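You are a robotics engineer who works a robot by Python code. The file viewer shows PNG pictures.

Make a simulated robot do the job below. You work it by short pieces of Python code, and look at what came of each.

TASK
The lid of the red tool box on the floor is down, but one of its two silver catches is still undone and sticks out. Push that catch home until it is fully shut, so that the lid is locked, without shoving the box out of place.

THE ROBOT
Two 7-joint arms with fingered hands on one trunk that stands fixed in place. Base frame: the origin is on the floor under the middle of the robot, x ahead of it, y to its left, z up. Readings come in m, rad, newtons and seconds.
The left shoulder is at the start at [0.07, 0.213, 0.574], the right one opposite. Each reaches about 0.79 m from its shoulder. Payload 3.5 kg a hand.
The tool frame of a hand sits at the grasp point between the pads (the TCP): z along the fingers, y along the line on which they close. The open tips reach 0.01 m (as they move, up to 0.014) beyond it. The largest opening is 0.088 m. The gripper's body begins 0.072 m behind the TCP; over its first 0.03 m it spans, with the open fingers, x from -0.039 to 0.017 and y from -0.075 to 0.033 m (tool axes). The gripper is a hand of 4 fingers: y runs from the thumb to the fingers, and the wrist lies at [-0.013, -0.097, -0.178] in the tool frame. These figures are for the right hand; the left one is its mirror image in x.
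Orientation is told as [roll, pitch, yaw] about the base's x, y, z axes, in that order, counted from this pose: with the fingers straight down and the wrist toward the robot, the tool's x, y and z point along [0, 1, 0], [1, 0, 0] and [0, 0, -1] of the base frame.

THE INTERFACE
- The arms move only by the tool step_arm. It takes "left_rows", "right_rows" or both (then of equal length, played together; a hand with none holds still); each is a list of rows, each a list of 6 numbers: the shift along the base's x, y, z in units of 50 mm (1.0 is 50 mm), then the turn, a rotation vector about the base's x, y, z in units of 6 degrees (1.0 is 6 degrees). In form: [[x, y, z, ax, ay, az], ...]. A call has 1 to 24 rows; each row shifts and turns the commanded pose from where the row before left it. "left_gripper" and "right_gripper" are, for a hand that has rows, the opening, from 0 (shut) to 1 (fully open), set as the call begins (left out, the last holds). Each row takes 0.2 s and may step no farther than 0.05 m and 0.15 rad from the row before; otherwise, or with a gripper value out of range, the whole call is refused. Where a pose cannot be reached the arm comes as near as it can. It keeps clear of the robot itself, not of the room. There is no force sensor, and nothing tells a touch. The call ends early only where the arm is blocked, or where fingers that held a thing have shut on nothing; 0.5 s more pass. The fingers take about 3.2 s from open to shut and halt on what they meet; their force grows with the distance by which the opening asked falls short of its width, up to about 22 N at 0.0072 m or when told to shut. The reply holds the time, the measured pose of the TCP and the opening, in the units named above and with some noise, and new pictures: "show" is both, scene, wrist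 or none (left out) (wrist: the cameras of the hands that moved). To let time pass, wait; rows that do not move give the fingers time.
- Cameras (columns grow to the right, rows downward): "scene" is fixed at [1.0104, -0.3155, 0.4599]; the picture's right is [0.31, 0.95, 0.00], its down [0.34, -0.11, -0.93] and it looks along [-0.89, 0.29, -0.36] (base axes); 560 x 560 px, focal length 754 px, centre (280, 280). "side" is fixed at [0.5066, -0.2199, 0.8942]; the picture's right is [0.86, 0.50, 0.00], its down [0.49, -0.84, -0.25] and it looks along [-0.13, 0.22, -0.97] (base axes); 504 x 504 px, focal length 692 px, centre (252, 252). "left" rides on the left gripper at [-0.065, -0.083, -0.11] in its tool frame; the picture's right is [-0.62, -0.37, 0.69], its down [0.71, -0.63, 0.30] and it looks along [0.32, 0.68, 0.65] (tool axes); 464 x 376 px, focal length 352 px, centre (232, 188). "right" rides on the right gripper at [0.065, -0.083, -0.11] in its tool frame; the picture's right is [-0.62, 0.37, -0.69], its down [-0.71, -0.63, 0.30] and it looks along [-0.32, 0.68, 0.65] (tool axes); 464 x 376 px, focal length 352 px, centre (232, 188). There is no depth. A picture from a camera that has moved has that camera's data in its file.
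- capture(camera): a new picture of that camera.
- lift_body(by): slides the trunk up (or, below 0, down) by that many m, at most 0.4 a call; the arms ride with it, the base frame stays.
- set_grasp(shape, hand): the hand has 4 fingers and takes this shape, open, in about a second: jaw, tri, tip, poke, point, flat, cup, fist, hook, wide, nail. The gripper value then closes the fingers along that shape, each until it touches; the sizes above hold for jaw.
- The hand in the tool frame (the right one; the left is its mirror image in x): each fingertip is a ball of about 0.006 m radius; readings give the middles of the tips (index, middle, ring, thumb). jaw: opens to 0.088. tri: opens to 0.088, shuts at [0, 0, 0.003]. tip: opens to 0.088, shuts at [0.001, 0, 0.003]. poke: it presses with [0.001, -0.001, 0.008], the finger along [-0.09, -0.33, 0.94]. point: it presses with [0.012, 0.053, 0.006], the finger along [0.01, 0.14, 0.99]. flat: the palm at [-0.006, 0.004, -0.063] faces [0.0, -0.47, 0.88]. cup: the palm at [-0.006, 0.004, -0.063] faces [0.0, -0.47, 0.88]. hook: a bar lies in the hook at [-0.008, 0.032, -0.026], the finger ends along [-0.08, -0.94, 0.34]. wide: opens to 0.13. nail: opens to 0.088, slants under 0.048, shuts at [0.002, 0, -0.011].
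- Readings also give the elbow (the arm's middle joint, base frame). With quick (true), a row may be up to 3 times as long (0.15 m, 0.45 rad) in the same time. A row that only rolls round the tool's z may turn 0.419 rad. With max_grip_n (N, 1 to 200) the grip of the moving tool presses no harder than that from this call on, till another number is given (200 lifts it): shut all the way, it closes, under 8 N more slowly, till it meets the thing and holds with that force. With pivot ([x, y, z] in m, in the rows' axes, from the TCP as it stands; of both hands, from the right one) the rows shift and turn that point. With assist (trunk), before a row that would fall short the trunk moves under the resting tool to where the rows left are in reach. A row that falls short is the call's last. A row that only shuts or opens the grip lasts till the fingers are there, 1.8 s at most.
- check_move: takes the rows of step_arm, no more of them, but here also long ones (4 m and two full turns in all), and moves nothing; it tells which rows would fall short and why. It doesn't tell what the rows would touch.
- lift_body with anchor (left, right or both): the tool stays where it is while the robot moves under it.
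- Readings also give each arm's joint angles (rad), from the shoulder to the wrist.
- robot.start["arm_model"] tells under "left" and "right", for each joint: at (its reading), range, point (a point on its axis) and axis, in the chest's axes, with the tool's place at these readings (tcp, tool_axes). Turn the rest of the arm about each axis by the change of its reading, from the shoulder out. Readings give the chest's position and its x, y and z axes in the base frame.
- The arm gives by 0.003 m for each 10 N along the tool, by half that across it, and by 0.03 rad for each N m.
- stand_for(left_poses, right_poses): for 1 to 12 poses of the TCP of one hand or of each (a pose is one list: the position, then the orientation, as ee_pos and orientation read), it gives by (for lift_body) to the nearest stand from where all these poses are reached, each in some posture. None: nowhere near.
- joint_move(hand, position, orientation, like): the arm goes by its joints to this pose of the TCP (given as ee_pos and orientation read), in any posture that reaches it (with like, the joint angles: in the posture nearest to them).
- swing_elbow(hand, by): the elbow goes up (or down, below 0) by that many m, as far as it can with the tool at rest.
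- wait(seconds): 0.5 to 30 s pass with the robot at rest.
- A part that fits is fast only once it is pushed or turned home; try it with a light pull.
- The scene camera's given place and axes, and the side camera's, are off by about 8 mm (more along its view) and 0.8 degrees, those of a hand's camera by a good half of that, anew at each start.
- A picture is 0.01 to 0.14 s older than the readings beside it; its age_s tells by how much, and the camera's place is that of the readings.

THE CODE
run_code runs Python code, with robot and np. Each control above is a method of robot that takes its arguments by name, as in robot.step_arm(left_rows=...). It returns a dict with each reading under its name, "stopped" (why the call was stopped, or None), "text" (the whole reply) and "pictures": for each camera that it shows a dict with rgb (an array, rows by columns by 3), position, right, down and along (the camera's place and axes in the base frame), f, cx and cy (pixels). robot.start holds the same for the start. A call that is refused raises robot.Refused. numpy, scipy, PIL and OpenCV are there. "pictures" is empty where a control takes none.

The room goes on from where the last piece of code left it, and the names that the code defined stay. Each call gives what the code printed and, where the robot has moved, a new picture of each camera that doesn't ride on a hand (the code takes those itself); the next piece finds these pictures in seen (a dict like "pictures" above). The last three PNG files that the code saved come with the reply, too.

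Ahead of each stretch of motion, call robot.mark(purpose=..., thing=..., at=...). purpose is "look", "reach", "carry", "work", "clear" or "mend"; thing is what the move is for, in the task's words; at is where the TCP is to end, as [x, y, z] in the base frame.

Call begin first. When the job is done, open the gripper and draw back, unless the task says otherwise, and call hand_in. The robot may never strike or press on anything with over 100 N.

Request:
begin()

```text
The code runs in /workdir/runs/start0.
t: 0.0
left_ee_pos: [0.4535, 0.0702, 0.3386]
left_orientation: [0.002, 0.001, -0.002]
left_opening: 0.0875
left_shape: jaw
left_fingertips: [[-0.0046, 0.0484, 0.0021], [0.0086, 0.0497, 0.0029], [0.0229, 0.05, 0.0001], [0.0005, -0.0497, 0.0012]]
left_joint angles: [2.379, -0.014, 0.648, 2.185, 0.679, 0.332, 0.389]
left_elbow: [0.2907, 0.1906, 0.7708]
right_ee_pos: [0.4835, -0.3087, 0.3106]
right_orientation: [0.002, 0.001, 0.0]
right_opening: 0.0878
right_shape: jaw
right_fingertips: [[0.0052, 0.0499, 0.0016], [-0.0093, 0.05, 0.0021], [-0.0234, 0.0506, 0.0], [0.0001, -0.05, 0.0007]]
right_joint angles: [2.407, 0.279, -0.271, 2.1, -0.227, 0.337, -0.4]
right_elbow: [0.2784, -0.3023, 0.7608]
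trunk travel left (down, up): [-0.137, 0.703]
chest position: [0.0014, -0.0008, 0.5743]
chest axes: [[1.0, 0.0, -0.003], [0.0, 1.0, 0.0009], [0.003, -0.0009, 1.0]]
at 0 s; pictures: scene, side
```

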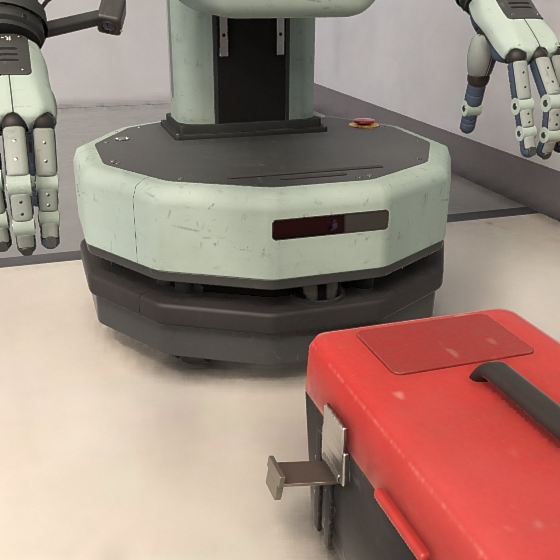

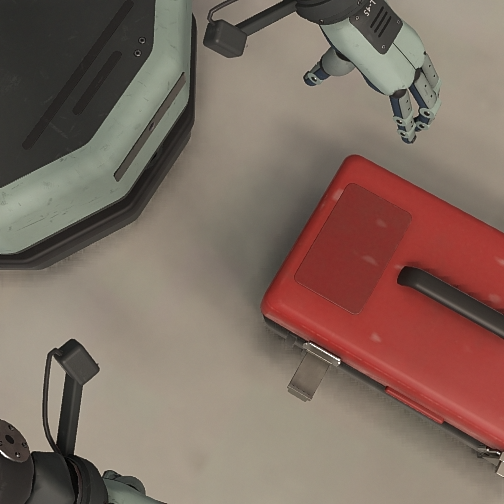

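```python
from PIL import Image
import cv2
P=robot.start['pictures']
print(robot.start.keys())
for k,v in P.items():
    print(k,{a:(b if a!='rgb' else b.shape) for a,b in v.items()})
def crop(p,x0,y0,x1,y1,s,name):
    im=Image.fromarray(p['rgb']).crop((x0,y0,x1,y1)).resize(((x1-x0)*s,(y1-y0)*s),Image.BICUBIC)
    im.save(name)
crop(P['scene'],250,390,370,560,6,'a.png')
crop(P['side'],260,310,370,420,8,'b.png')
crop(P['side'],434,414,504,504,10,'c.png')
print(robot.start['arm_model'])
```

```text
dict_keys(['stopped', 'text', 't', 'left_ee_pos', 'left_orientation', 'left_opening', 'left_shape', 'left_fingertips', 'left_joint angles', 'left_elbow', 'right_ee_pos', 'right_orientation', 'right_opening', 'right_shape', 'right_fingertips', 'right_joint angles', 'right_elbow', 'trunk travel left (down, up)', 'chest position', 'chest axes', 'pictures', 'arm_model'])
scene {'position': array([ 1.0104, -0.3155,  0.4599]), 'right': array([0.3093, 0.951 , 0.    ]), 'down': array([ 0.3444, -0.112 , -0.9321]), 'along': array([-0.8864,  0.2883, -0.3622]), 'f': 754.1, 'cx': 280.0, 'cy': 280.0, 'age_s': 0.075, 'rgb': (560, 560, 3)}
right {'position': array([ 0.3985, -0.2438,  0.4199]), 'right': array([ 0.3692, -0.6205,  0.6918]), 'down': array([-0.631 , -0.7138, -0.3036]), 'along': array([ 0.6823, -0.3245, -0.6551]), 'f': 352.5, 'cx': 232.0, 'cy': 188.0, 'age_s': 0.043, 'rgb': (376, 464, 3)}
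left {'position': array([0.3705, 0.0052, 0.4488]), 'right': array([-0.3685, -0.619 , -0.6936]), 'down': array([-0.6304,  0.7148, -0.303 ]), 'along': array([ 0.6833,  0.3254, -0.6536]), 'f': 352.5, 'cx': 232.0, 'cy': 188.0, 'age_s': 0.015, 'rgb': (376, 464, 3)}
side {'position': array([ 0.5066, -0.2199,  0.8942]), 'right': array([0.8642, 0.5032, 0.    ]), 'down': array([ 0.4872, -0.8367, -0.2503]), 'along': array([-0.1259,  0.2163, -0.9682]), 'f': 692.4, 'cx': 252.0, 'cy': 252.0, 'age_s': 0.084, 'rgb': (504, 504, 3)}
{'left': {'at': [2.37819, -0.01414, 0.64734, 2.18568, 0.67876, 0.33144, 0.38991], 'range': [[-1.15192, 2.96706], [-0.40143, 2.56563], [-2.56563, 2.56563], [0.03491, 2.51327], [-1.46608, 1.46608], [-2.00713, 2.00713], [-3.00197, 3.00197]], 'point': [[0.0683, 0.1459, 0.0002], [0.0683, 0.2134, 0.0002], [0.1293, 0.2122, 0.0643], [0.2882, 0.1919, 0.1979], [0.3295, 0.0741, 0.0126], [0.3536, 0.0829, -0.055], [0.3869, 0.0829, -0.0988]], 'axis': [[0.0, -1.0, 0.0009], [-0.7245, 0.0006, 0.6893], [-0.6892, 0.0136, -0.7245], [0.4447, 0.7973, -0.4081], [0.893, -0.3592, 0.2714], [-0.3023, -0.9251, -0.2296], [-0.606, 0.0006, 0.7955]], 'slides': [False, False, False, False, False, False, False], 'tcp': [0.4514, 0.0702, -0.2323], 'tool_axes': [[-0.0001, 1.0, -0.0008], [1.0, 0.0001, 0.0052], [0.0052, -0.0008, -1.0]]}, 'right': {'at': [2.40611, 0.27995, -0.26965, 2.09981, -0.22654, 0.33632, -0.40003], 'range': [[-1.15192, 2.96706], [-0.40143, 2.56563], [-2.56563, 2.56563], [0.03491, 2.51327], [-1.46608, 1.46608], [-2.00713, 2.00713], [-3.00197, 3.00197]], 'point': [[0.0683, -0.1449, 0.0005], [0.0683, -0.2124, 0.0006], [0.1252, -0.2368, 0.0638], [0.2772, -0.3011, 0.1913], [0.3588, -0.33, -0.0147], [0.3827, -0.3208, -0.0824], [0.416, -0.3208, -0.1261]], 'axis': [[0.0, -1.0, 0.0009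], [0.7436, -0.0006, -0.6686], [0.6426, -0.2756, 0.7149], [0.3762, 0.9264, 0.019], [-0.8917, 0.3675, -0.2644], [-0.31, -0.9212, -0.2351], [0.6057, -0.0007, -0.7957]], 'slides': [False, False, False, False, False, False, False], 'tcp': [0.4804, -0.3084, -0.2597], 'tool_axes': [[0.0001, 1.0, -0.0009], [1.0, -0.0001, 0.0049], [0.0049, -0.0009, -1.0]]}}
at 0 s; pictures: a.png, b.png, c.png
```

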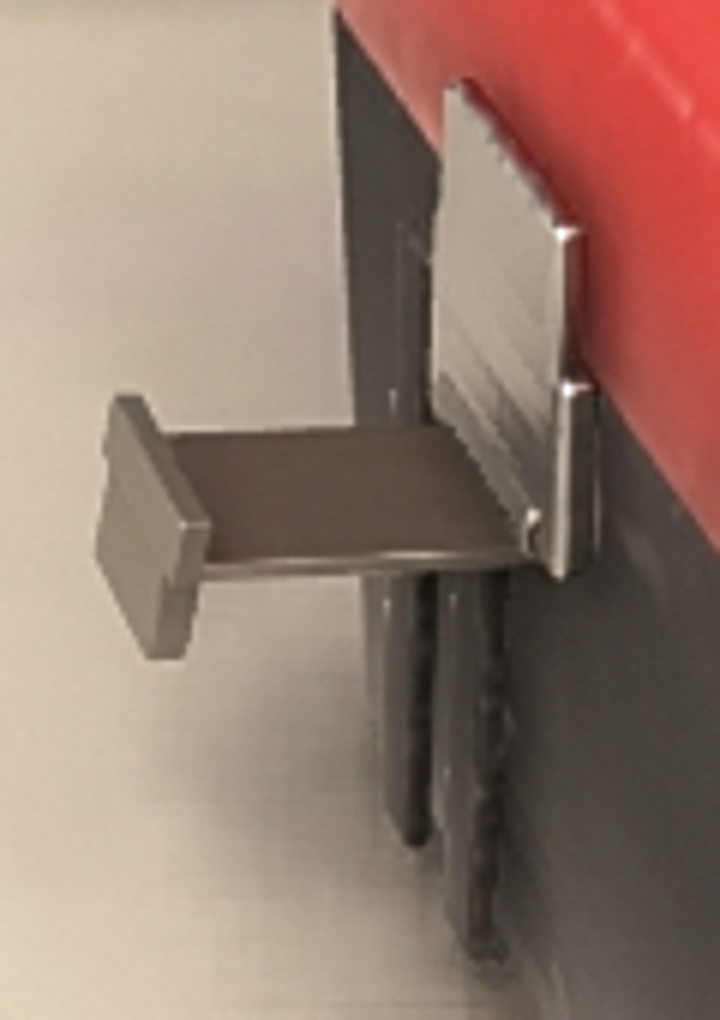

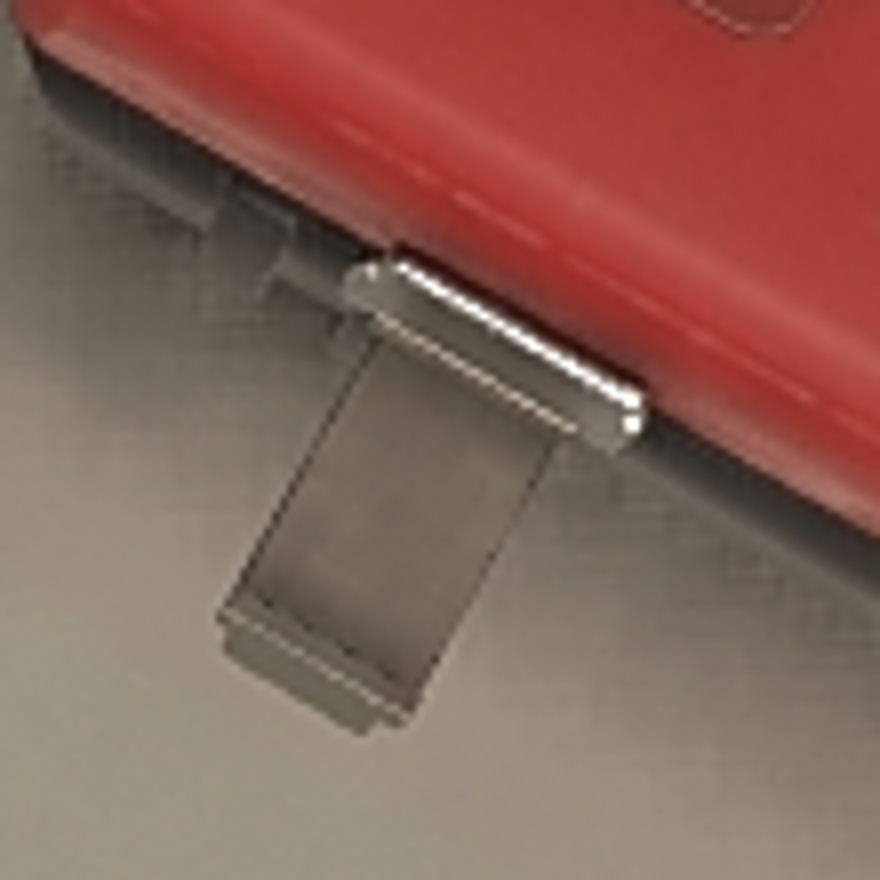

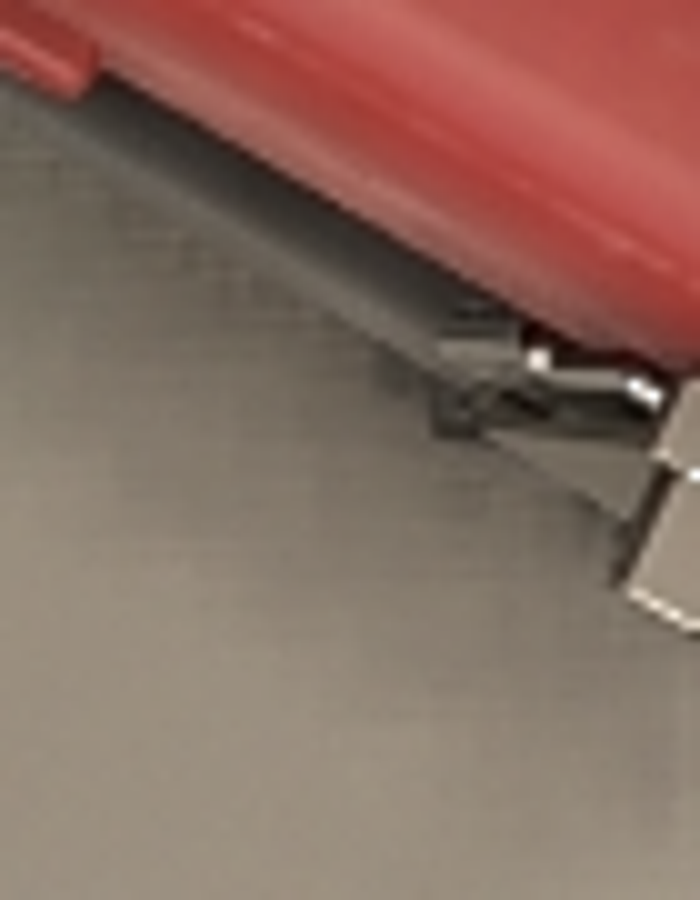

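```python
def ray(p,u,v):
    d=p['along']+p['right']*(u-p['cx'])/p['f']+p['down']*(v-p['cy'])/p['f']
    return np.array(p['position']),d/np.linalg.norm(d)
def tri(*obs):
    A=np.zeros((3,3));b=np.zeros(3)
    rs=[ray(*o) for o in obs]
    for o,d in rs:
        M=np.eye(3)-np.outer(d,d);A+=M;b+=M@o
    x=np.linalg.solve(A,b)
    return x,[np.linalg.norm(np.cross(x-o,d)) for o,d in rs]
def proj(p,x):
    d=np.array(x)-p['position']
    return np.array([p['cx']+p['f']*(d@p['right'])/(d@p['along']),p['cy']+p['f']*(d@p['down'])/(d@p['along'])])
sc=lambda x,y:(P['scene'],250+x/6,390+y/6)
sd=lambda x,y:(P['side'],260+x/8,310+y/8)
np.set_printoptions(precision=4,suppress=True)
for n,a,b in [('plate top near',(570,232),(636,400)),('plate top far',(458,82),(400,262)),('hinge near',(530,520),(575,432)),('hinge far',(440,375),(378,315)),
   ('lip top outer near',(183,525),(405,722)),('lip top outer far',(115,398),(220,612)),('lip bottom near',(150,657),(362,735))]:
    print(n,tri(sc(*a),sd(*b)))
for k in ['left','right']:
    Image.fromarray(P[k]['rgb']).resize((928,752),Image.BICUBIC).save(k+'.png')
```

```text
plate top near (array([ 0.5501, -0.1106,  0.1424]), [np.float64(0.002310607825494657), np.float64(0.002310607825494613)])
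plate top far (array([ 0.5135, -0.1112,  0.1442]), [np.float64(0.0028931549650638407), np.float64(0.002893154965063842)])
hinge near (array([ 0.5473, -0.1129,  0.0968]), [np.float64(0.0029931584761864814), np.float64(0.002993158476186596)])
hinge far (array([ 0.5149, -0.113 ,  0.0987]), [np.float64(0.0032224471988815343), np.float64(0.0032224471988815334)])
lip top outer near (array([ 0.5457, -0.161 ,  0.1057]), [np.float64(0.002777441447528471), np.float64(0.002777441447528516)])
lip top outer far (array([ 0.516 , -0.161 ,  0.1057]), [np.float64(0.0028418822482545866), np.float64(0.0028418822482546716)])
lip bottom near (array([ 0.5424, -0.1642,  0.0834]), [np.float64(0.003029000435808759), np.float64(0.003029000435808755)])
at 0 s; pictures: left.png, right.png
```

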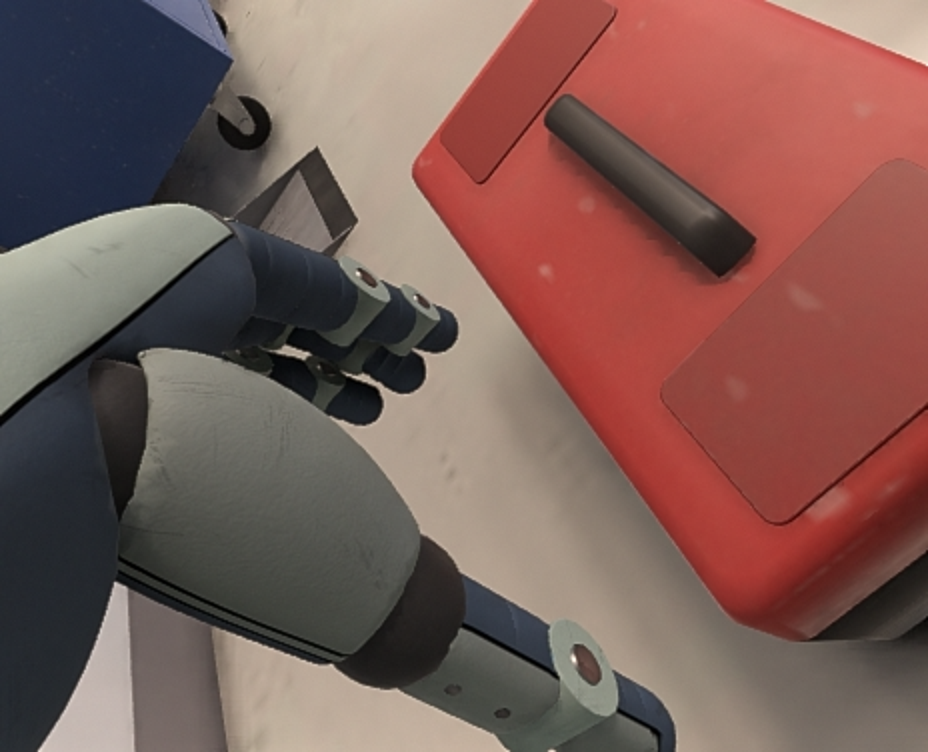

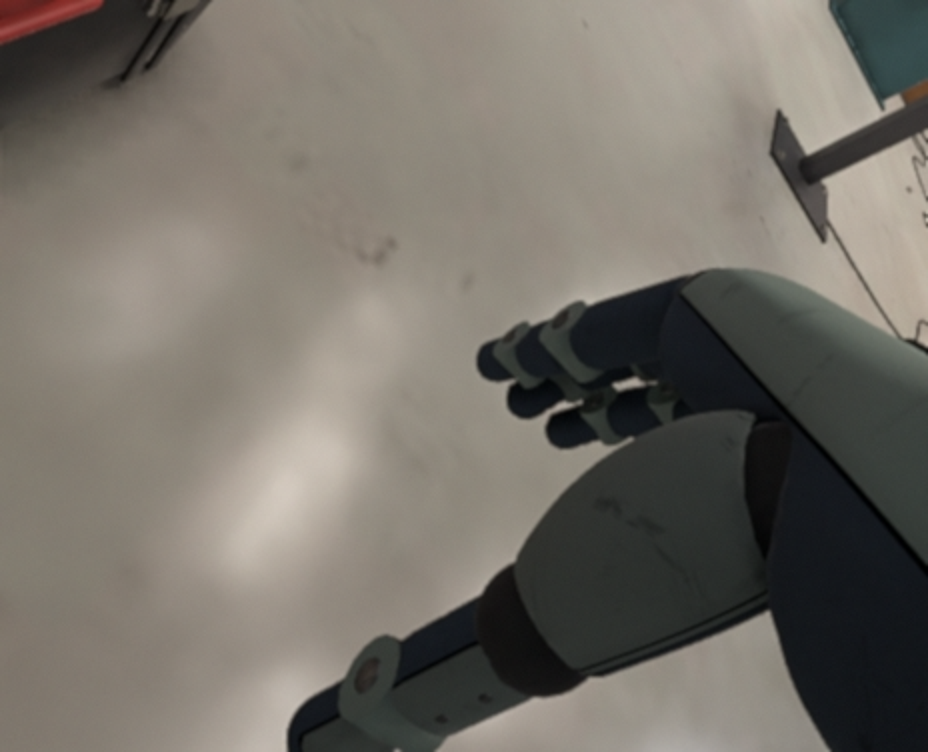

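```python
from scipy.spatial.transform import Rotation as Rot
def avg(cam,n=6):
    ps=[robot.capture(camera=cam)['pictures'][cam] for _ in range(n)]
    p=dict(ps[-1]);p['rgb']=np.clip(np.mean([q['rgb'].astype(float) for q in ps],0)+.5,0,255).astype(np.uint8)
    return p
REF={c:avg(c) for c in ['scene','side','left']}
robot.mark(purpose='reach',thing='the undone silver catch',at=[0.531,-0.19,0.072])
r=robot.set_grasp(shape='poke',hand='right')
print(r['text'])
p=avg('right',3)
Image.fromarray(p['rgb']).resize((928,752),Image.BICUBIC).save('right.png')
```

```text
t: 1.6
left_ee_pos: [0.4533, 0.0701, 0.3388]
left_orientation: [0.002, 0.003, -0.002]
left_opening: 0.0875
left_shape: jaw
left_fingertips: [[-0.0046, 0.0484, 0.0021], [0.0086, 0.0497, 0.0029], [0.0229, 0.05, 0.0001], [0.0005, -0.0497, 0.0012]]
left_joint angles: [2.379, -0.014, 0.648, 2.185, 0.679, 0.33, 0.391]
left_elbow: [0.2896, 0.1917, 0.7718]
right_ee_pos: [0.4831, -0.309, 0.3106]
right_orientation: [0.002, 0.001, 0.0]
right_opening: 0.0
right_shape: poke
right_fingertips: [[0.0012, 0.0052, 0.0032], [-0.0074, -0.0033, -0.0344], [-0.0203, -0.0066, -0.0413], [0.009, 0.0016, -0.0323]]
right_joint angles: [2.407, 0.281, -0.271, 2.1, -0.227, 0.335, -0.401]
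right_elbow: [0.2782, -0.3033, 0.7656]
trunk travel left (down, up): [-0.137, 0.703]
chest position: [0.0013, -0.0008, 0.5743]
chest axes: [[1.0, 0.0, -0.003], [0.0, 1.0, 0.0009], [0.003, -0.0009, 1.0]]
at 2 s; pictures: scene, side, right.png
```

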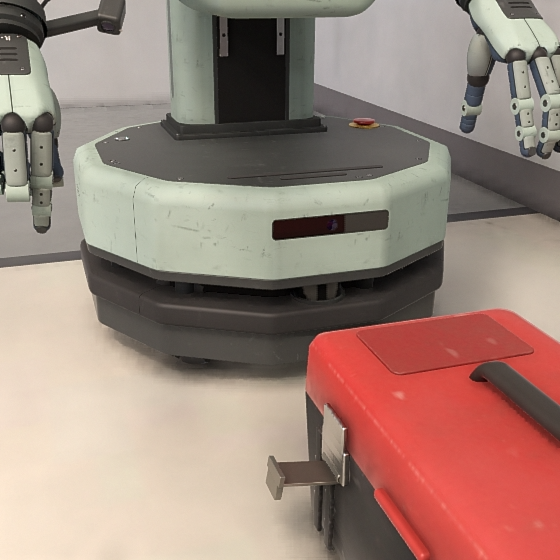

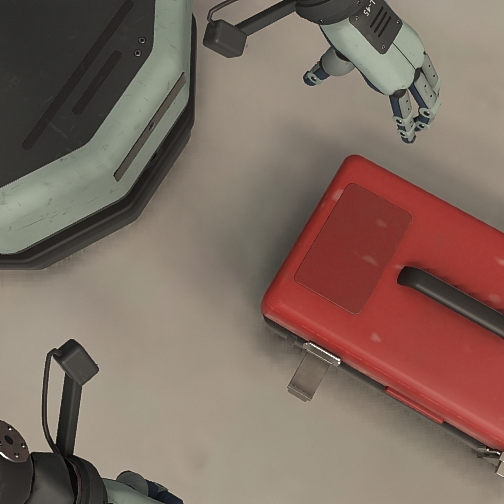

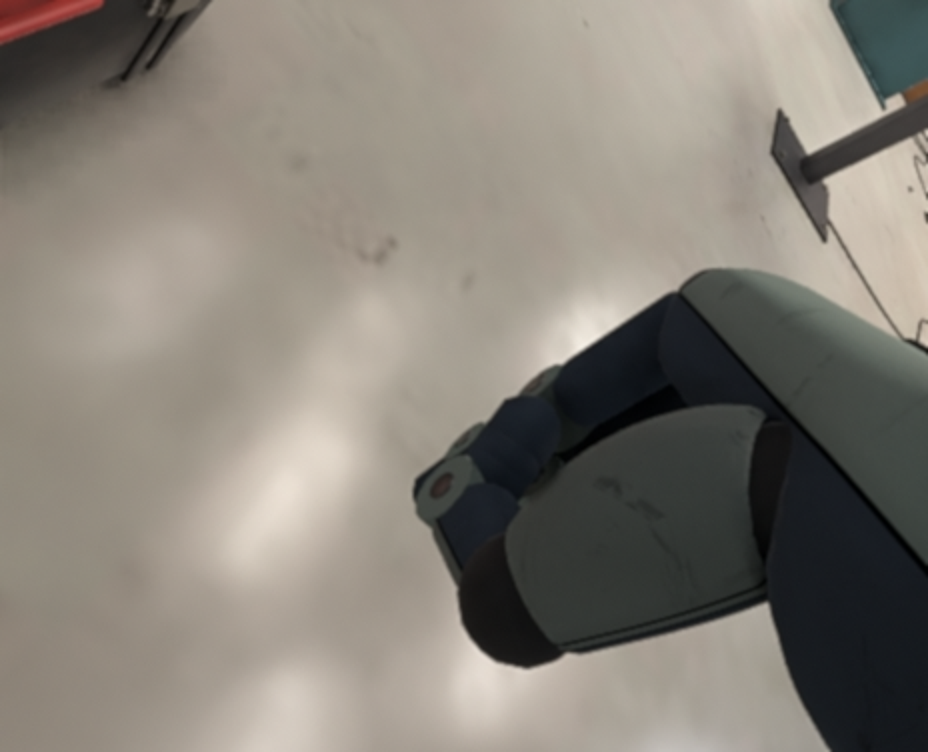

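```python
R0=np.array([[0,1,0],[1,0,0],[0,0,-1.]]).T
def Rof(o): return Rot.from_euler('xyz',o).as_matrix()@R0
def oof(R): return Rot.from_matrix(R@R0.T).as_euler('xyz')
st=robot.capture(camera='right'); print(st['text'])
def onz(p,u,v,z):
    o,d=ray(p,u,v);return o+d*(z-o[2])/d[2]
print('base front',tri((P['scene'],274,222),(P['side'],115,177)),tri((P['scene'],388,211),(P['side'],181,73)))
print('box edge',onz(P['side'],264,314,.12),onz(P['side'],504,451,.12),onz(P['side'],355,155,.16))
ft=np.array([-0.09,-0.33,0.94]);ft/=np.linalg.norm(ft)
def mkR(roll,pitch,yaw): return Rof(np.radians([roll,pitch,yaw]))
p0=np.array(r['right_ee_pos']);Rc=Rof(r['right_orientation'])
for a in [(70,0,-15),(75,15,-20),(75,25,-20),(65,20,-25),(80,25,-30),(70,35,-20)]:
    R=mkR(*a);p1=np.array([0.531,-0.19,0.072])
    print(a,'finger',R@ft,'wrist',p1+R@np.array([-0.013,-0.097,-0.178]),'cam',p1+R@np.array([.065,-.083,-.11]))
    rv=Rot.from_matrix(R@Rc.T).as_rotvec()
    rows=[list((p1-p0)/.05)+list(np.degrees(rv)/6),[0,.7,0,0,0,0],[0,0,.9,0,0,0],[0,.7,.3,0,0,0]]
    c=robot.check_move(right_rows=rows);print(c['text'])
    print(robot.stand_for(right_poses=[list(p1)+list(oof(R)),[0.531,-0.155,0.072]+list(oof(R)),[0.531,-0.12,0.13]+list(oof(R))])['text'])
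```

```text
taken
base front (array([ 0.2556, -0.0741,  0.2204]), [np.float64(0.0027087131346465953), np.float64(0.002708713134646655)]) (array([0.2521, 0.0633, 0.2197]), [np.float64(0.0012806815396111352), np.float64(0.0012806815396110985)])
box edge [ 0.454  -0.1026  0.12  ] [ 0.7512 -0.1016  0.12  ] [0.455  0.1014 0.16  ]
(70, 0, -15) finger [-0.0981  0.9086 -0.4059] wrist [ 0.3929 -0.3308  0.1207] cam [ 0.4298 -0.2469  0.1707]
every row is in reach
right fingertips at the last pose, as now bent (base frame): [[0.536, -0.117, 0.132], [0.518, -0.153, 0.138], [0.512, -0.163, 0.127], [0.525, -0.146, 0.152]]
by: -0.1
(75, 15, -20) finger [-0.0772  0.9693 -0.2335] wrist [ 0.3912 -0.3256  0.1295] cam [ 0.4473 -0.2547  0.1816]
every row is in reach
right fingertips at the last pose, as now bent (base frame): [[0.536, -0.117, 0.131], [0.515, -0.152, 0.136], [0.506, -0.16, 0.125], [0.526, -0.149, 0.149]]
by: -0.1
(75, 25, -20) finger [-0.1096  0.9811 -0.1598] wrist [ 0.4017 -0.3295  0.1434] cam [ 0.466  -0.2615  0.1898]
every row is in reach
right fingertips at the last pose, as now bent (base frame): [[0.535, -0.117, 0.13], [0.516, -0.153, 0.136], [0.505, -0.16, 0.127], [0.529, -0.15, 0.147]]
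by: -0.1
(65, 20, -25) finger [-0.0855  0.9376 -0.337 ] wrist [ 0.3976 -0.3118  0.1648] cam [ 0.4625 -0.2377  0.1994]
every row is in reach
right fingertips at the last pose, as now bent (base frame): [[0.536, -0.118, 0.13], [0.515, -0.151, 0.142], [0.504, -0.16, 0.134], [0.528, -0.146, 0.152]]
by: -0.1
(80, 25, -30) finger [ 0.1038  0.9906 -0.0888] wrist [ 0.3727 -0.3036  0.1294] cam [ 0.4478 -0.254   0.1824]
every row is in reach
right fingertips at the last pose, as now bent (base frame): [[0.536, -0.118, 0.131], [0.509, -0.149, 0.133], [0.498, -0.153, 0.123], [0.522, -0.15, 0.145]]
by: -0.1
(70, 35, -20) finger [-0.1812  0.9729 -0.1433] wrist [ 0.4238 -0.3337  0.1675] cam [ 0.4926 -0.2624  0.2005]
every row is in reach
right fingertips at the last pose, as now bent (base frame): [[0.535, -0.117, 0.129], [0.518, -0.153, 0.139], [0.506, -0.161, 0.132], [0.533, -0.149, 0.147]]
by: -0.1
at 2 s; pictures: scene, side
```

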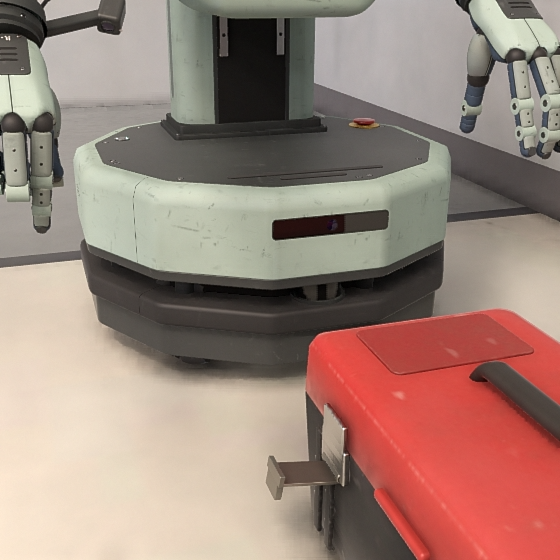

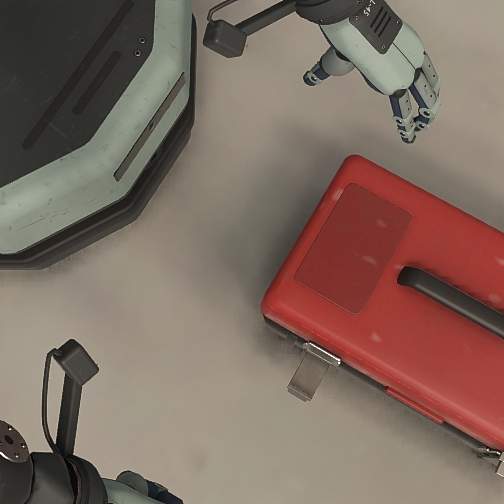

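```python
from PIL import ImageDraw
def tips(r,h): return np.array(r[h+'_ee_pos'])+(Rof(r[h+'_orientation'])@np.array(r[h+'_fingertips']).T).T
def cropm(p,x0,y0,x1,y1,s,name,pts=()):
    im=Image.fromarray(p['rgb']).crop((x0,y0,x1,y1)).resize(((x1-x0)*s,(y1-y0)*s),Image.BICUBIC)
    d=ImageDraw.Draw(im)
    for x in pts:
        u,v=proj(p,x);u=(u-x0)*s;v=(v-y0)*s
        rr=0.006*p['f']/((np.array(x)-p['position'])@p['along'])*s
        d.ellipse([u-rr,v-rr,u+rr,v+rr],outline=(0,255,0))
    im.save(name)
cropm(seen['scene'],0,140,100,250,7,'a.png',tips(r,'right'))
cropm(seen['scene'],440,70,560,180,7,'b.png',tips(r,'left'))
cropm(seen['side'],290,40,450,160,6,'c.png',tips(r,'left'))
print('lid label corners',tri((P['scene'],358,331),(P['side'],295,281)),tri((P['scene'],395,375),(P['side'],358,314)),tri((P['scene'],535,351),(P['side'],412,214)))
```

```text
lid label corners (array([ 0.4685, -0.0668,  0.1826]), [np.float64(0.0014268967246888482), np.float64(0.0014268967246888716)]) (array([ 0.5416, -0.065 ,  0.1774]), [np.float64(0.003264756611471282), np.float64(0.003264756611471169)]) (array([0.541 , 0.0622, 0.1782]), [np.float64(0.001923832592155223), np.float64(0.0019238325921552397)])
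at 2 s; pictures: a.png, b.png, c.png
```

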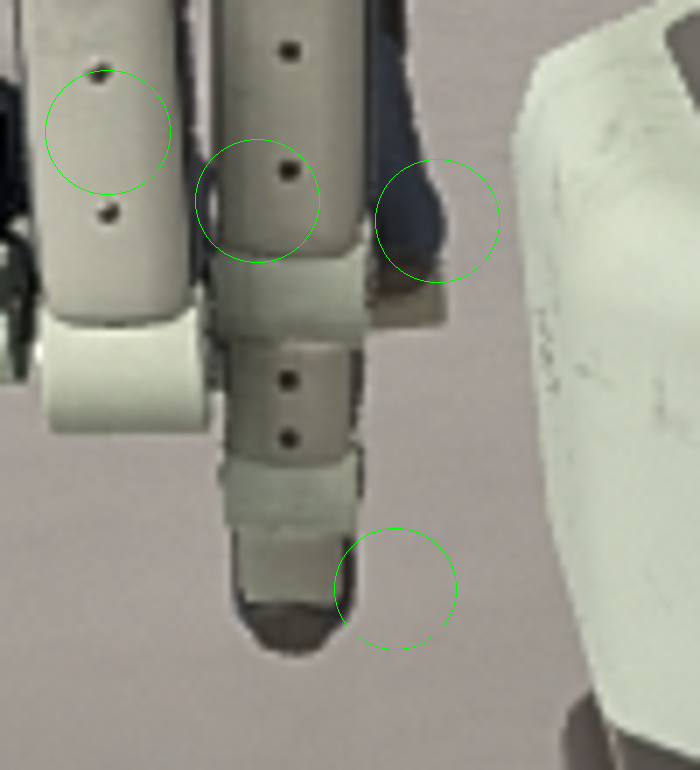

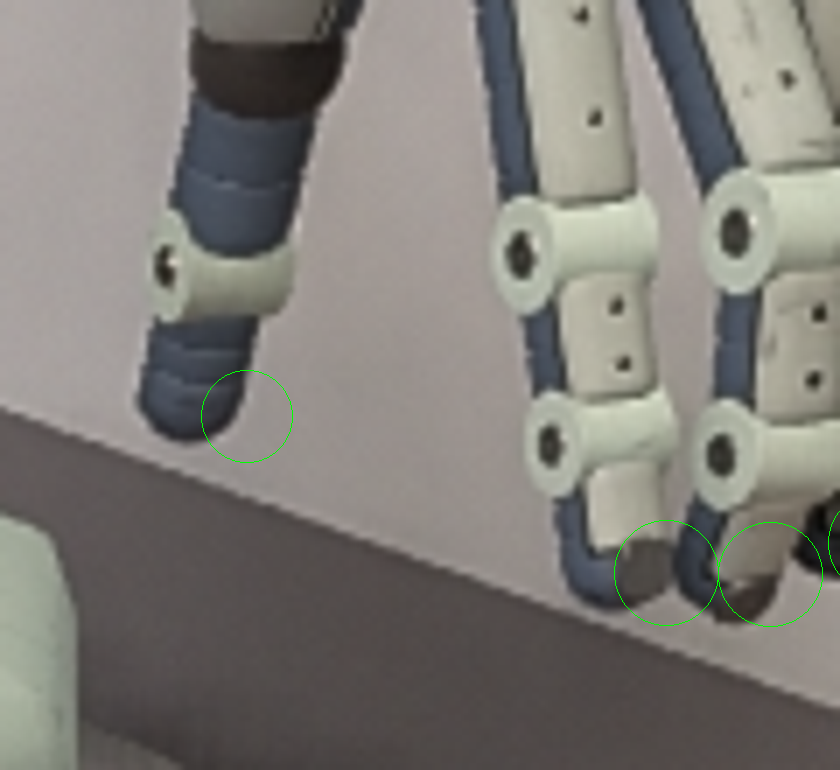

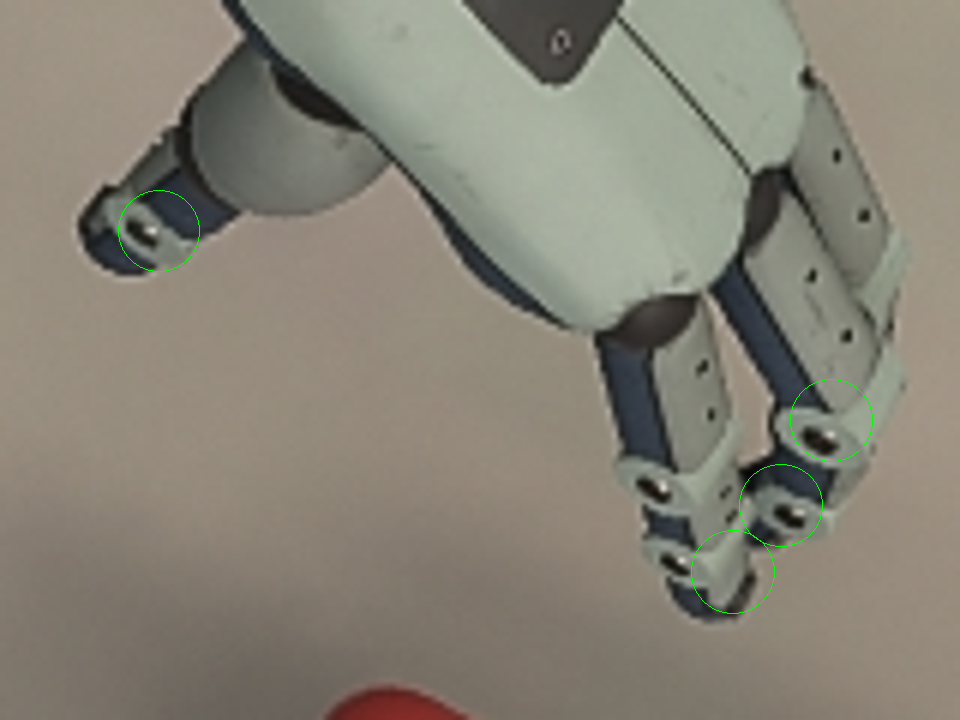

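```python
TIP=np.array([0.0012,0.0052,0.0032])
RW=mkR(77,20,-25)
print(RW@ft)
goal=np.array([0.533,-0.180,0.072])-RW@TIP
robot.mark(purpose='reach',thing='the undone silver catch',at=goal.tolist())
r=robot.lift_body(by=-0.08)
print(r['stopped'],r['right_ee_pos'],r['left_ee_pos'])
p0=np.array(r['right_ee_pos']);Rc=Rof(r['right_orientation'])
rv=Rot.from_matrix(RW@Rc.T).as_rotvec()
w=np.array([.3,.65,1,1,1,1,1,1,1,1,1,.8,.5,.25]);w/=w.sum()
rows=[list((goal-p0)*k/.05)+list(np.degrees(rv)*k/6) for k in w]
print(np.linalg.norm(rv)*w.max())
c=robot.check_move(right_rows=rows);print(c['text'])
if c['text'].startswith('every row'):
    r=robot.step_arm(right_rows=rows);print(r['text'])
    cmd=goal.copy()
    A={c:avg(c,4) for c in ['scene','side','right']}
    cropm(A['scene'],170,390,370,560,5,'a.png',tips(r,'right')[:1])
    cropm(A['side'],230,320,370,460,7,'b.png',tips(r,'right')[:1])
    cropm(A['right'],0,0,464,376,2,'c.png',tips(r,'right')[:1])
```

```text
[ 0.0047  0.9857 -0.1682]
None [0.4829, -0.3091, 0.2308] [0.4542, 0.0689, 0.2584]
0.13094644566468214
every row is in reach
right fingertips at the last pose, as now bent (base frame): [[0.528, -0.178, 0.075], [0.507, -0.216, 0.077], [0.497, -0.222, 0.066], [0.514, -0.211, 0.087]]
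t: 6.8
left_ee_pos: [0.4543, 0.069, 0.258]
left_orientation: [0.002, 0.003, -0.002]
left_opening: 0.0875
left_shape: jaw
left_fingertips: [[-0.0046, 0.0484, 0.0021], [0.0086, 0.0497, 0.0029], [0.0229, 0.05, 0.0001], [0.0005, -0.0497, 0.0012]]
left_joint angles: [2.379, -0.016, 0.648, 2.183, 0.679, 0.328, 0.389]
left_elbow: [0.2905, 0.191, 0.6895]
right_ee_pos: [0.5258, -0.1813, 0.073]
right_orientation: [1.345, 0.35, -0.441]
right_opening: 0.0
right_shape: poke
right_fingertips: [[0.0021, 0.0003, 0.0028], [-0.0073, -0.0028, -0.0386], [-0.0208, -0.0049, -0.0457], [0.0049, -0.0026, -0.0342]]
right_joint angles: [1.197, 0.632, 0.44, 1.307, -0.981, 0.29, 0.229]
right_elbow: [0.2909, -0.3751, 0.3789]
right joints allow a turn about the tool's z of: [2.269, -0.524]
trunk travel left (down, up): [-0.057, 0.783]
chest position: [0.0016, -0.0015, 0.4933]
chest axes: [[1.0, 0.0, -0.003], [0.0, 1.0, 0.0011], [0.003, -0.0011, 1.0]]
at 7 s; pictures: scene, side, a.png, b.png, c.png
```

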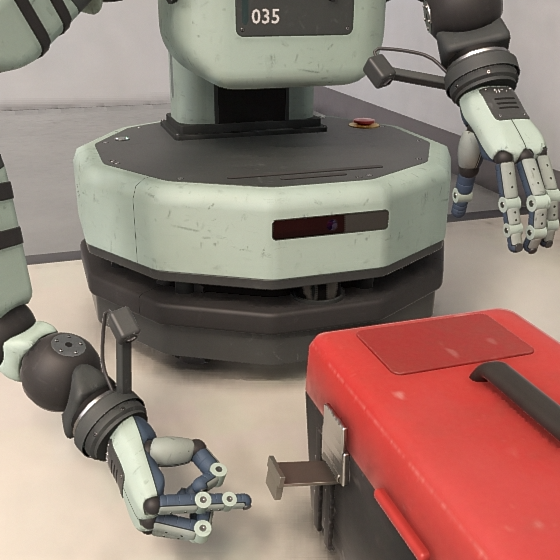

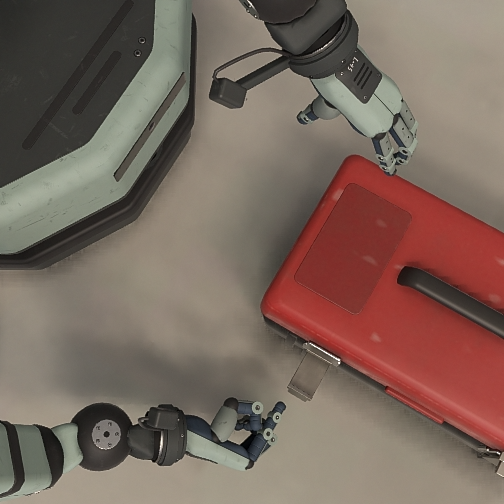

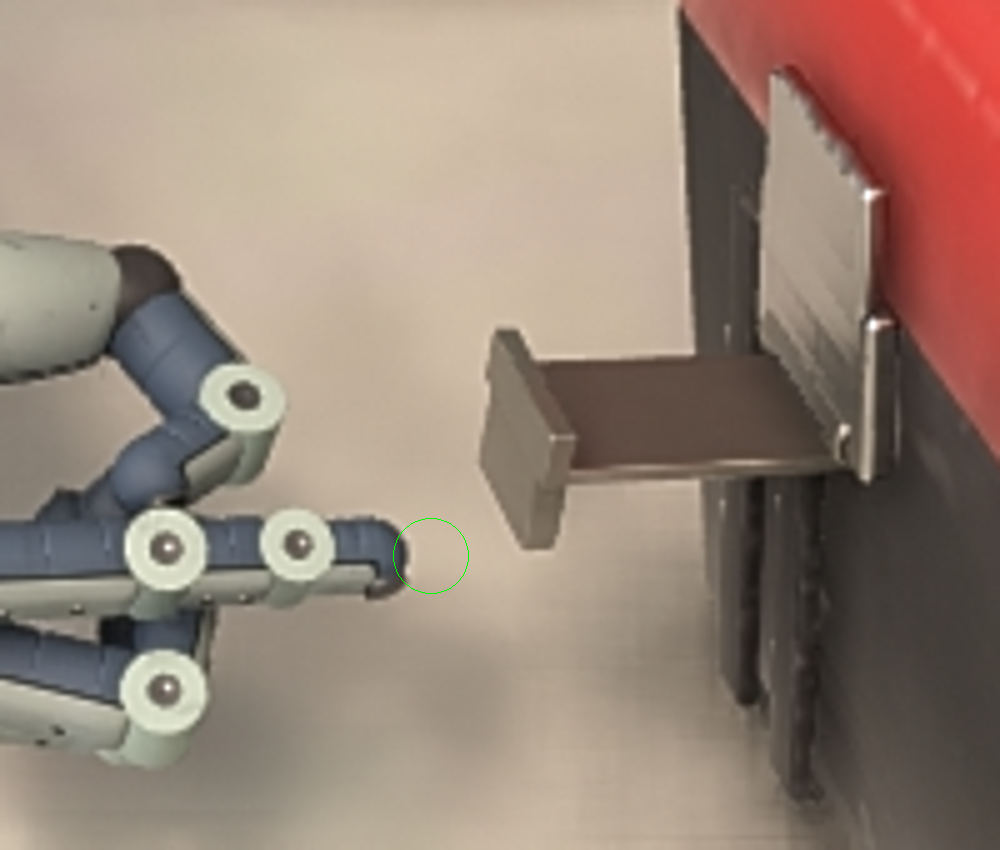

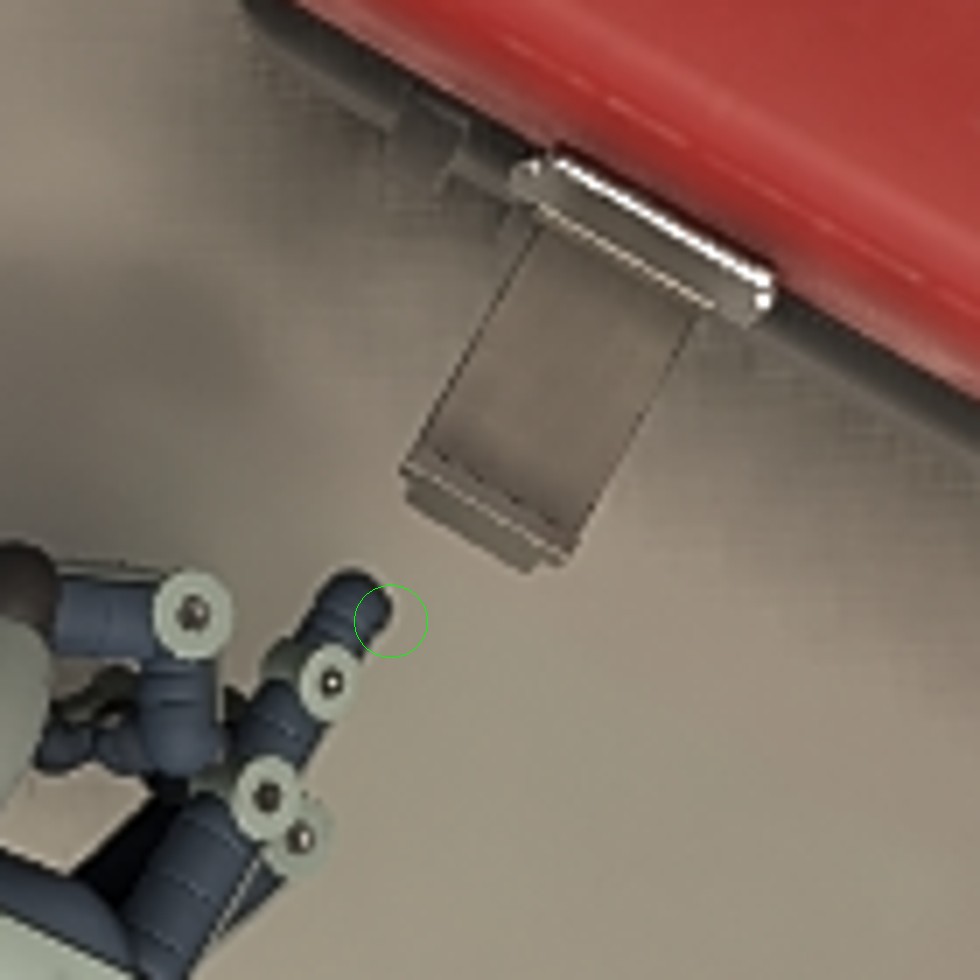

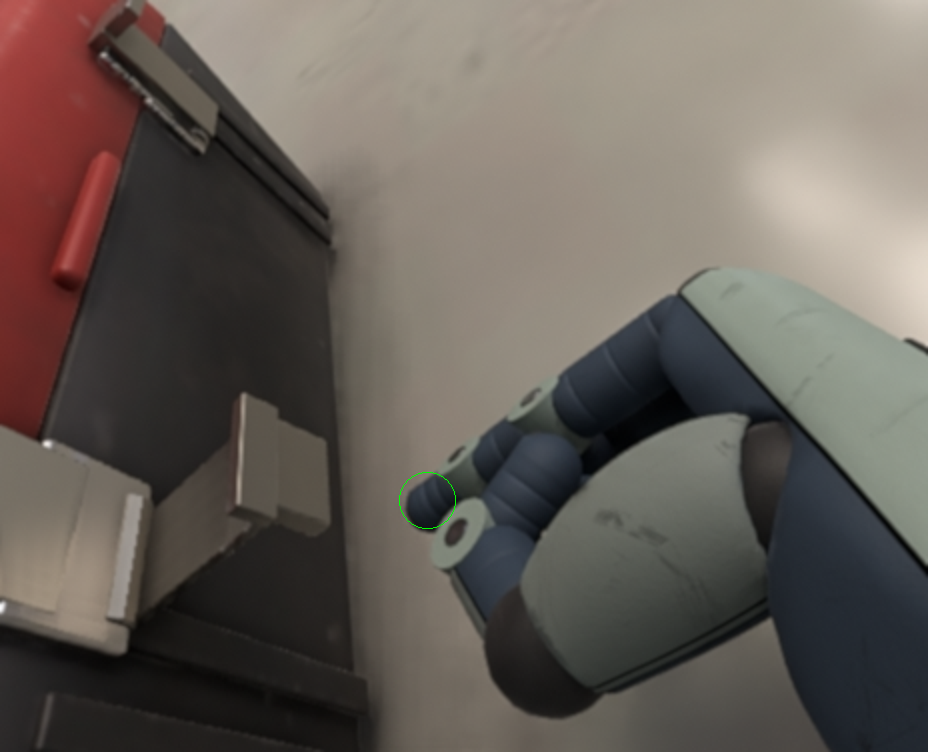

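```python
T=tips(r,'right')[0];print('tip',T)
obs={'scene':(170+369/5,390+558/5),'side':(230+354/7,320+607/7),'right':(432/2,502/2)}
OFF={k:np.array(obs[k])-proj(A[k],T) for k in obs};print(OFF)
def fix(p,k):
    q=dict(p);q['cx']+=OFF[k][0];q['cy']+=OFF[k][1];return q
B={k:fix(A[k],k) for k in A}
sc=lambda x,y:(B['scene'],170+x/5,390+y/5)
sd=lambda x,y:(B['side'],230+x/7,320+y/7)
rh=lambda x,y:(B['right'],x/2,y/2)
for n,a,b,c in [('lip top outer +x',(552,437),(565,567),(245,394)),('lip top outer -x',(495,331),(400,470),(238,507)),
  ('tab bottom outer +x',(523,547),(528,573),(326,440)),('tab bottom outer -x',(480,462),(405,500),(329,524)),
  ('hinge +x',(843,435),(712,306),(135,495)),('hinge -x',(766,315),(540,210),(120,615)),
  ('thumb joint',(244,396),(193,612),(456,531)),('idx dip',(298,544),(331,682),(457,456)),('idx pip',(166,548),(268,797),(531,399))]:
    x2,e2=tri(sc(*a),sd(*b));x3,e3=tri(sc(*a),sd(*b),rh(*c))
    print(n,x2,np.round(e2[0],4),x3,np.round(e3,4))
print('plate top',tri(sc(873,194),sd(765,281)),tri(sc(780,70),sd(560,163)))
print('plate edge at lip',tri(sc(570,474),sd(582,535)))
cropm(A['right'],30,0,130,90,9,'c.png')
```

```text
tip [ 0.5279 -0.1787  0.0742]
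{'scene': array([-12.3583,   0.4332]), 'side': array([-5.2538, -2.0505]), 'right': array([2.4583, 0.8095])}
lip top outer +x [ 0.553  -0.1574  0.1099] 0.0009 [ 0.5522 -0.1571  0.1083] [0.0012 0.0013 0.0009]
lip top outer -x [ 0.5231 -0.1571  0.1095] 0.0012 [ 0.5226 -0.1571  0.1085] [0.0015 0.0012 0.0006]
tab bottom outer +x [ 0.5494 -0.1602  0.0876] 0.0003 [ 0.5491 -0.1602  0.0867] [0.0007 0.0004 0.0006]
tab bottom outer -x [ 0.5265 -0.1599  0.0874] 0.0004 [ 0.5263 -0.1601  0.0868] [0.0008 0.0003 0.0005]
hinge +x [ 0.5541 -0.1088  0.1002] 0.0005 [ 0.5542 -0.1091  0.0993] [0.0011 0.0002 0.0011]
hinge -x [ 0.5225 -0.1094  0.1022] 0.0007 [ 0.5222 -0.1097  0.0997] [0.0023 0.0001 0.0023]
thumb joint [ 0.5054 -0.1933  0.0933] 0.0001 [ 0.5055 -0.1934  0.0932] [0.0002 0.0001 0.0003]
idx dip [ 0.5304 -0.1912  0.0817] 0.0001 [ 0.53   -0.191   0.0814] [0.0001 0.0005 0.0005]
idx pip [ 0.5303 -0.2124  0.0859] 0.0001 [ 0.5299 -0.2118  0.0856] [0.0005 0.0006 0.001 ]
plate top (array([ 0.5568, -0.1072,  0.1455]), [np.float64(0.0010227072123165598), np.float64(0.0010227072123165514)]) (array([ 0.5208, -0.1077,  0.1472]), [np.float64(0.0007970169164998311), np.float64(0.0007970169164997486)])
plate edge at lip (array([ 0.553 , -0.1527,  0.1022]), [np.float64(0.0007190281259194934), np.float64(0.0007190281259194823)])
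at 7 s; pictures: c.png
```

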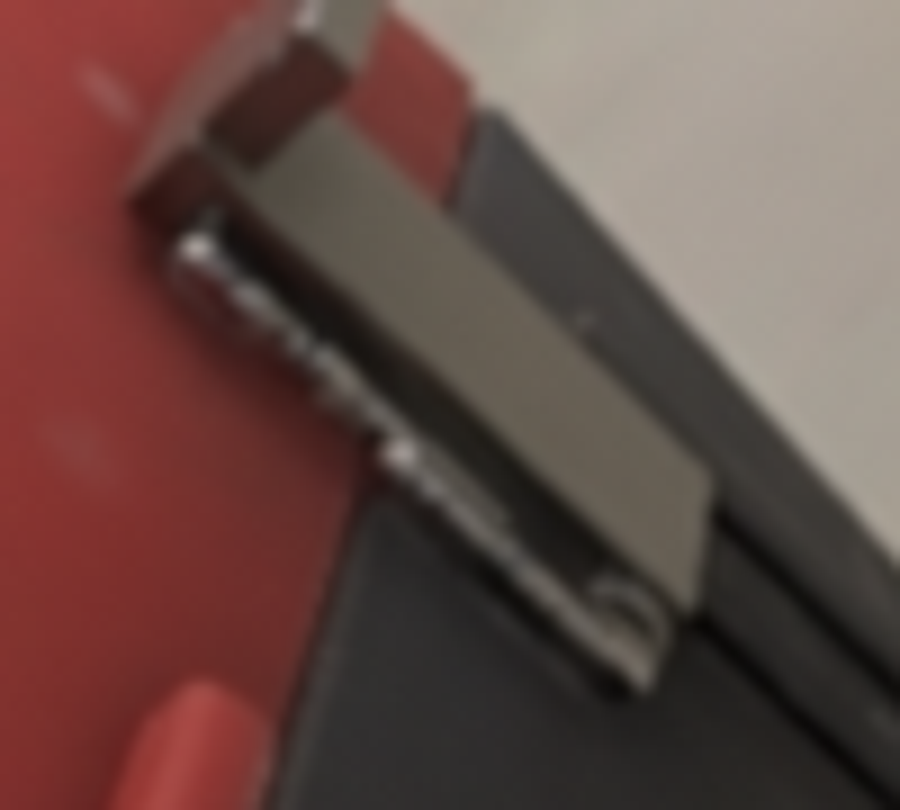

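```python
TIP=np.array(r['right_fingertips'][0]);H=np.array([0.5405,-0.109,0.099])
err=np.array(r['right_ee_pos'])-cmd;print(err)
def tcp_for(s,h): return H+np.array([0,-s,h])-RW@TIP
def go(pts):
    global cmd,r
    rows=[];c=cmd.copy()
    for q in pts:
        rows.append(list((q-c)/.05)+[0,0,0]);c=q
    r=robot.step_arm(right_rows=rows);cmd=c
    print('stopped',r['stopped'],'t',r['t'],'cmd',cmd,'is',r['right_ee_pos'],r['right_orientation'],'tip',tips(r,'right')[0],r['right_fingertips'][0])
def shift(a,b,box):
    x0,y0,x1,y1=box
    g=lambda p:cv2.cvtColor(p['rgb'][y0:y1,x0:x1],cv2.COLOR_RGB2GRAY).astype(np.float32)
    M=np.eye(2,3,dtype=np.float32)
    cc,M=cv2.findTransformECC(g(a),g(b),M,cv2.MOTION_TRANSLATION,(3,200,1e-6),None,5)
    return M[:,2],round(cc,3)
def look():
    global A,B
    A={c:avg(c,4) for c in ['scene','side','right']};B={k:fix(A[k],k) for k in A}
    cropm(B['scene'],240,370,380,520,6,'a.png')
    cropm(B['side'],260,310,370,420,8,'b.png')
    cropm(B['right'],0,0,464,376,2,'c.png')
    print('box shift px: scene',shift(REF['scene'],A['scene'],(440,300,555,430)),'side',shift(REF['side'],A['side'],(380,250,500,440)))
path=[(0.062,-0.024),(0.051,-0.023),(0.044,-0.019),(0.042,-0.011),(0.040,-0.002),(0.0375,0.007),(0.034,0.015),(0.030,0.022),(0.026,0.027),(0.022,0.0305),(0.0185,0.032)]
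pts=[tcp_for(*q) for q in path]
robot.mark(purpose='work',thing='the undone silver catch',at=pts[-1].tolist())
go(pts);look()
```

```text
[-0.0012 -0.0004 -0.0004]
stopped None t 9.5 cmd [ 0.5385 -0.1301  0.1298] is [0.5369, -0.1307, 0.1304] [1.345, 0.35, -0.441] tip [ 0.539  -0.1281  0.1316] [0.0021, 0.0003, 0.0028]
box shift px: scene (array([-0.0006,  0.0182], dtype=float32), 0.999) side (array([-0.005 , -0.0087], dtype=float32), 1.0)
at 9 s; pictures: scene, side, a.png, b.png, c.png
```

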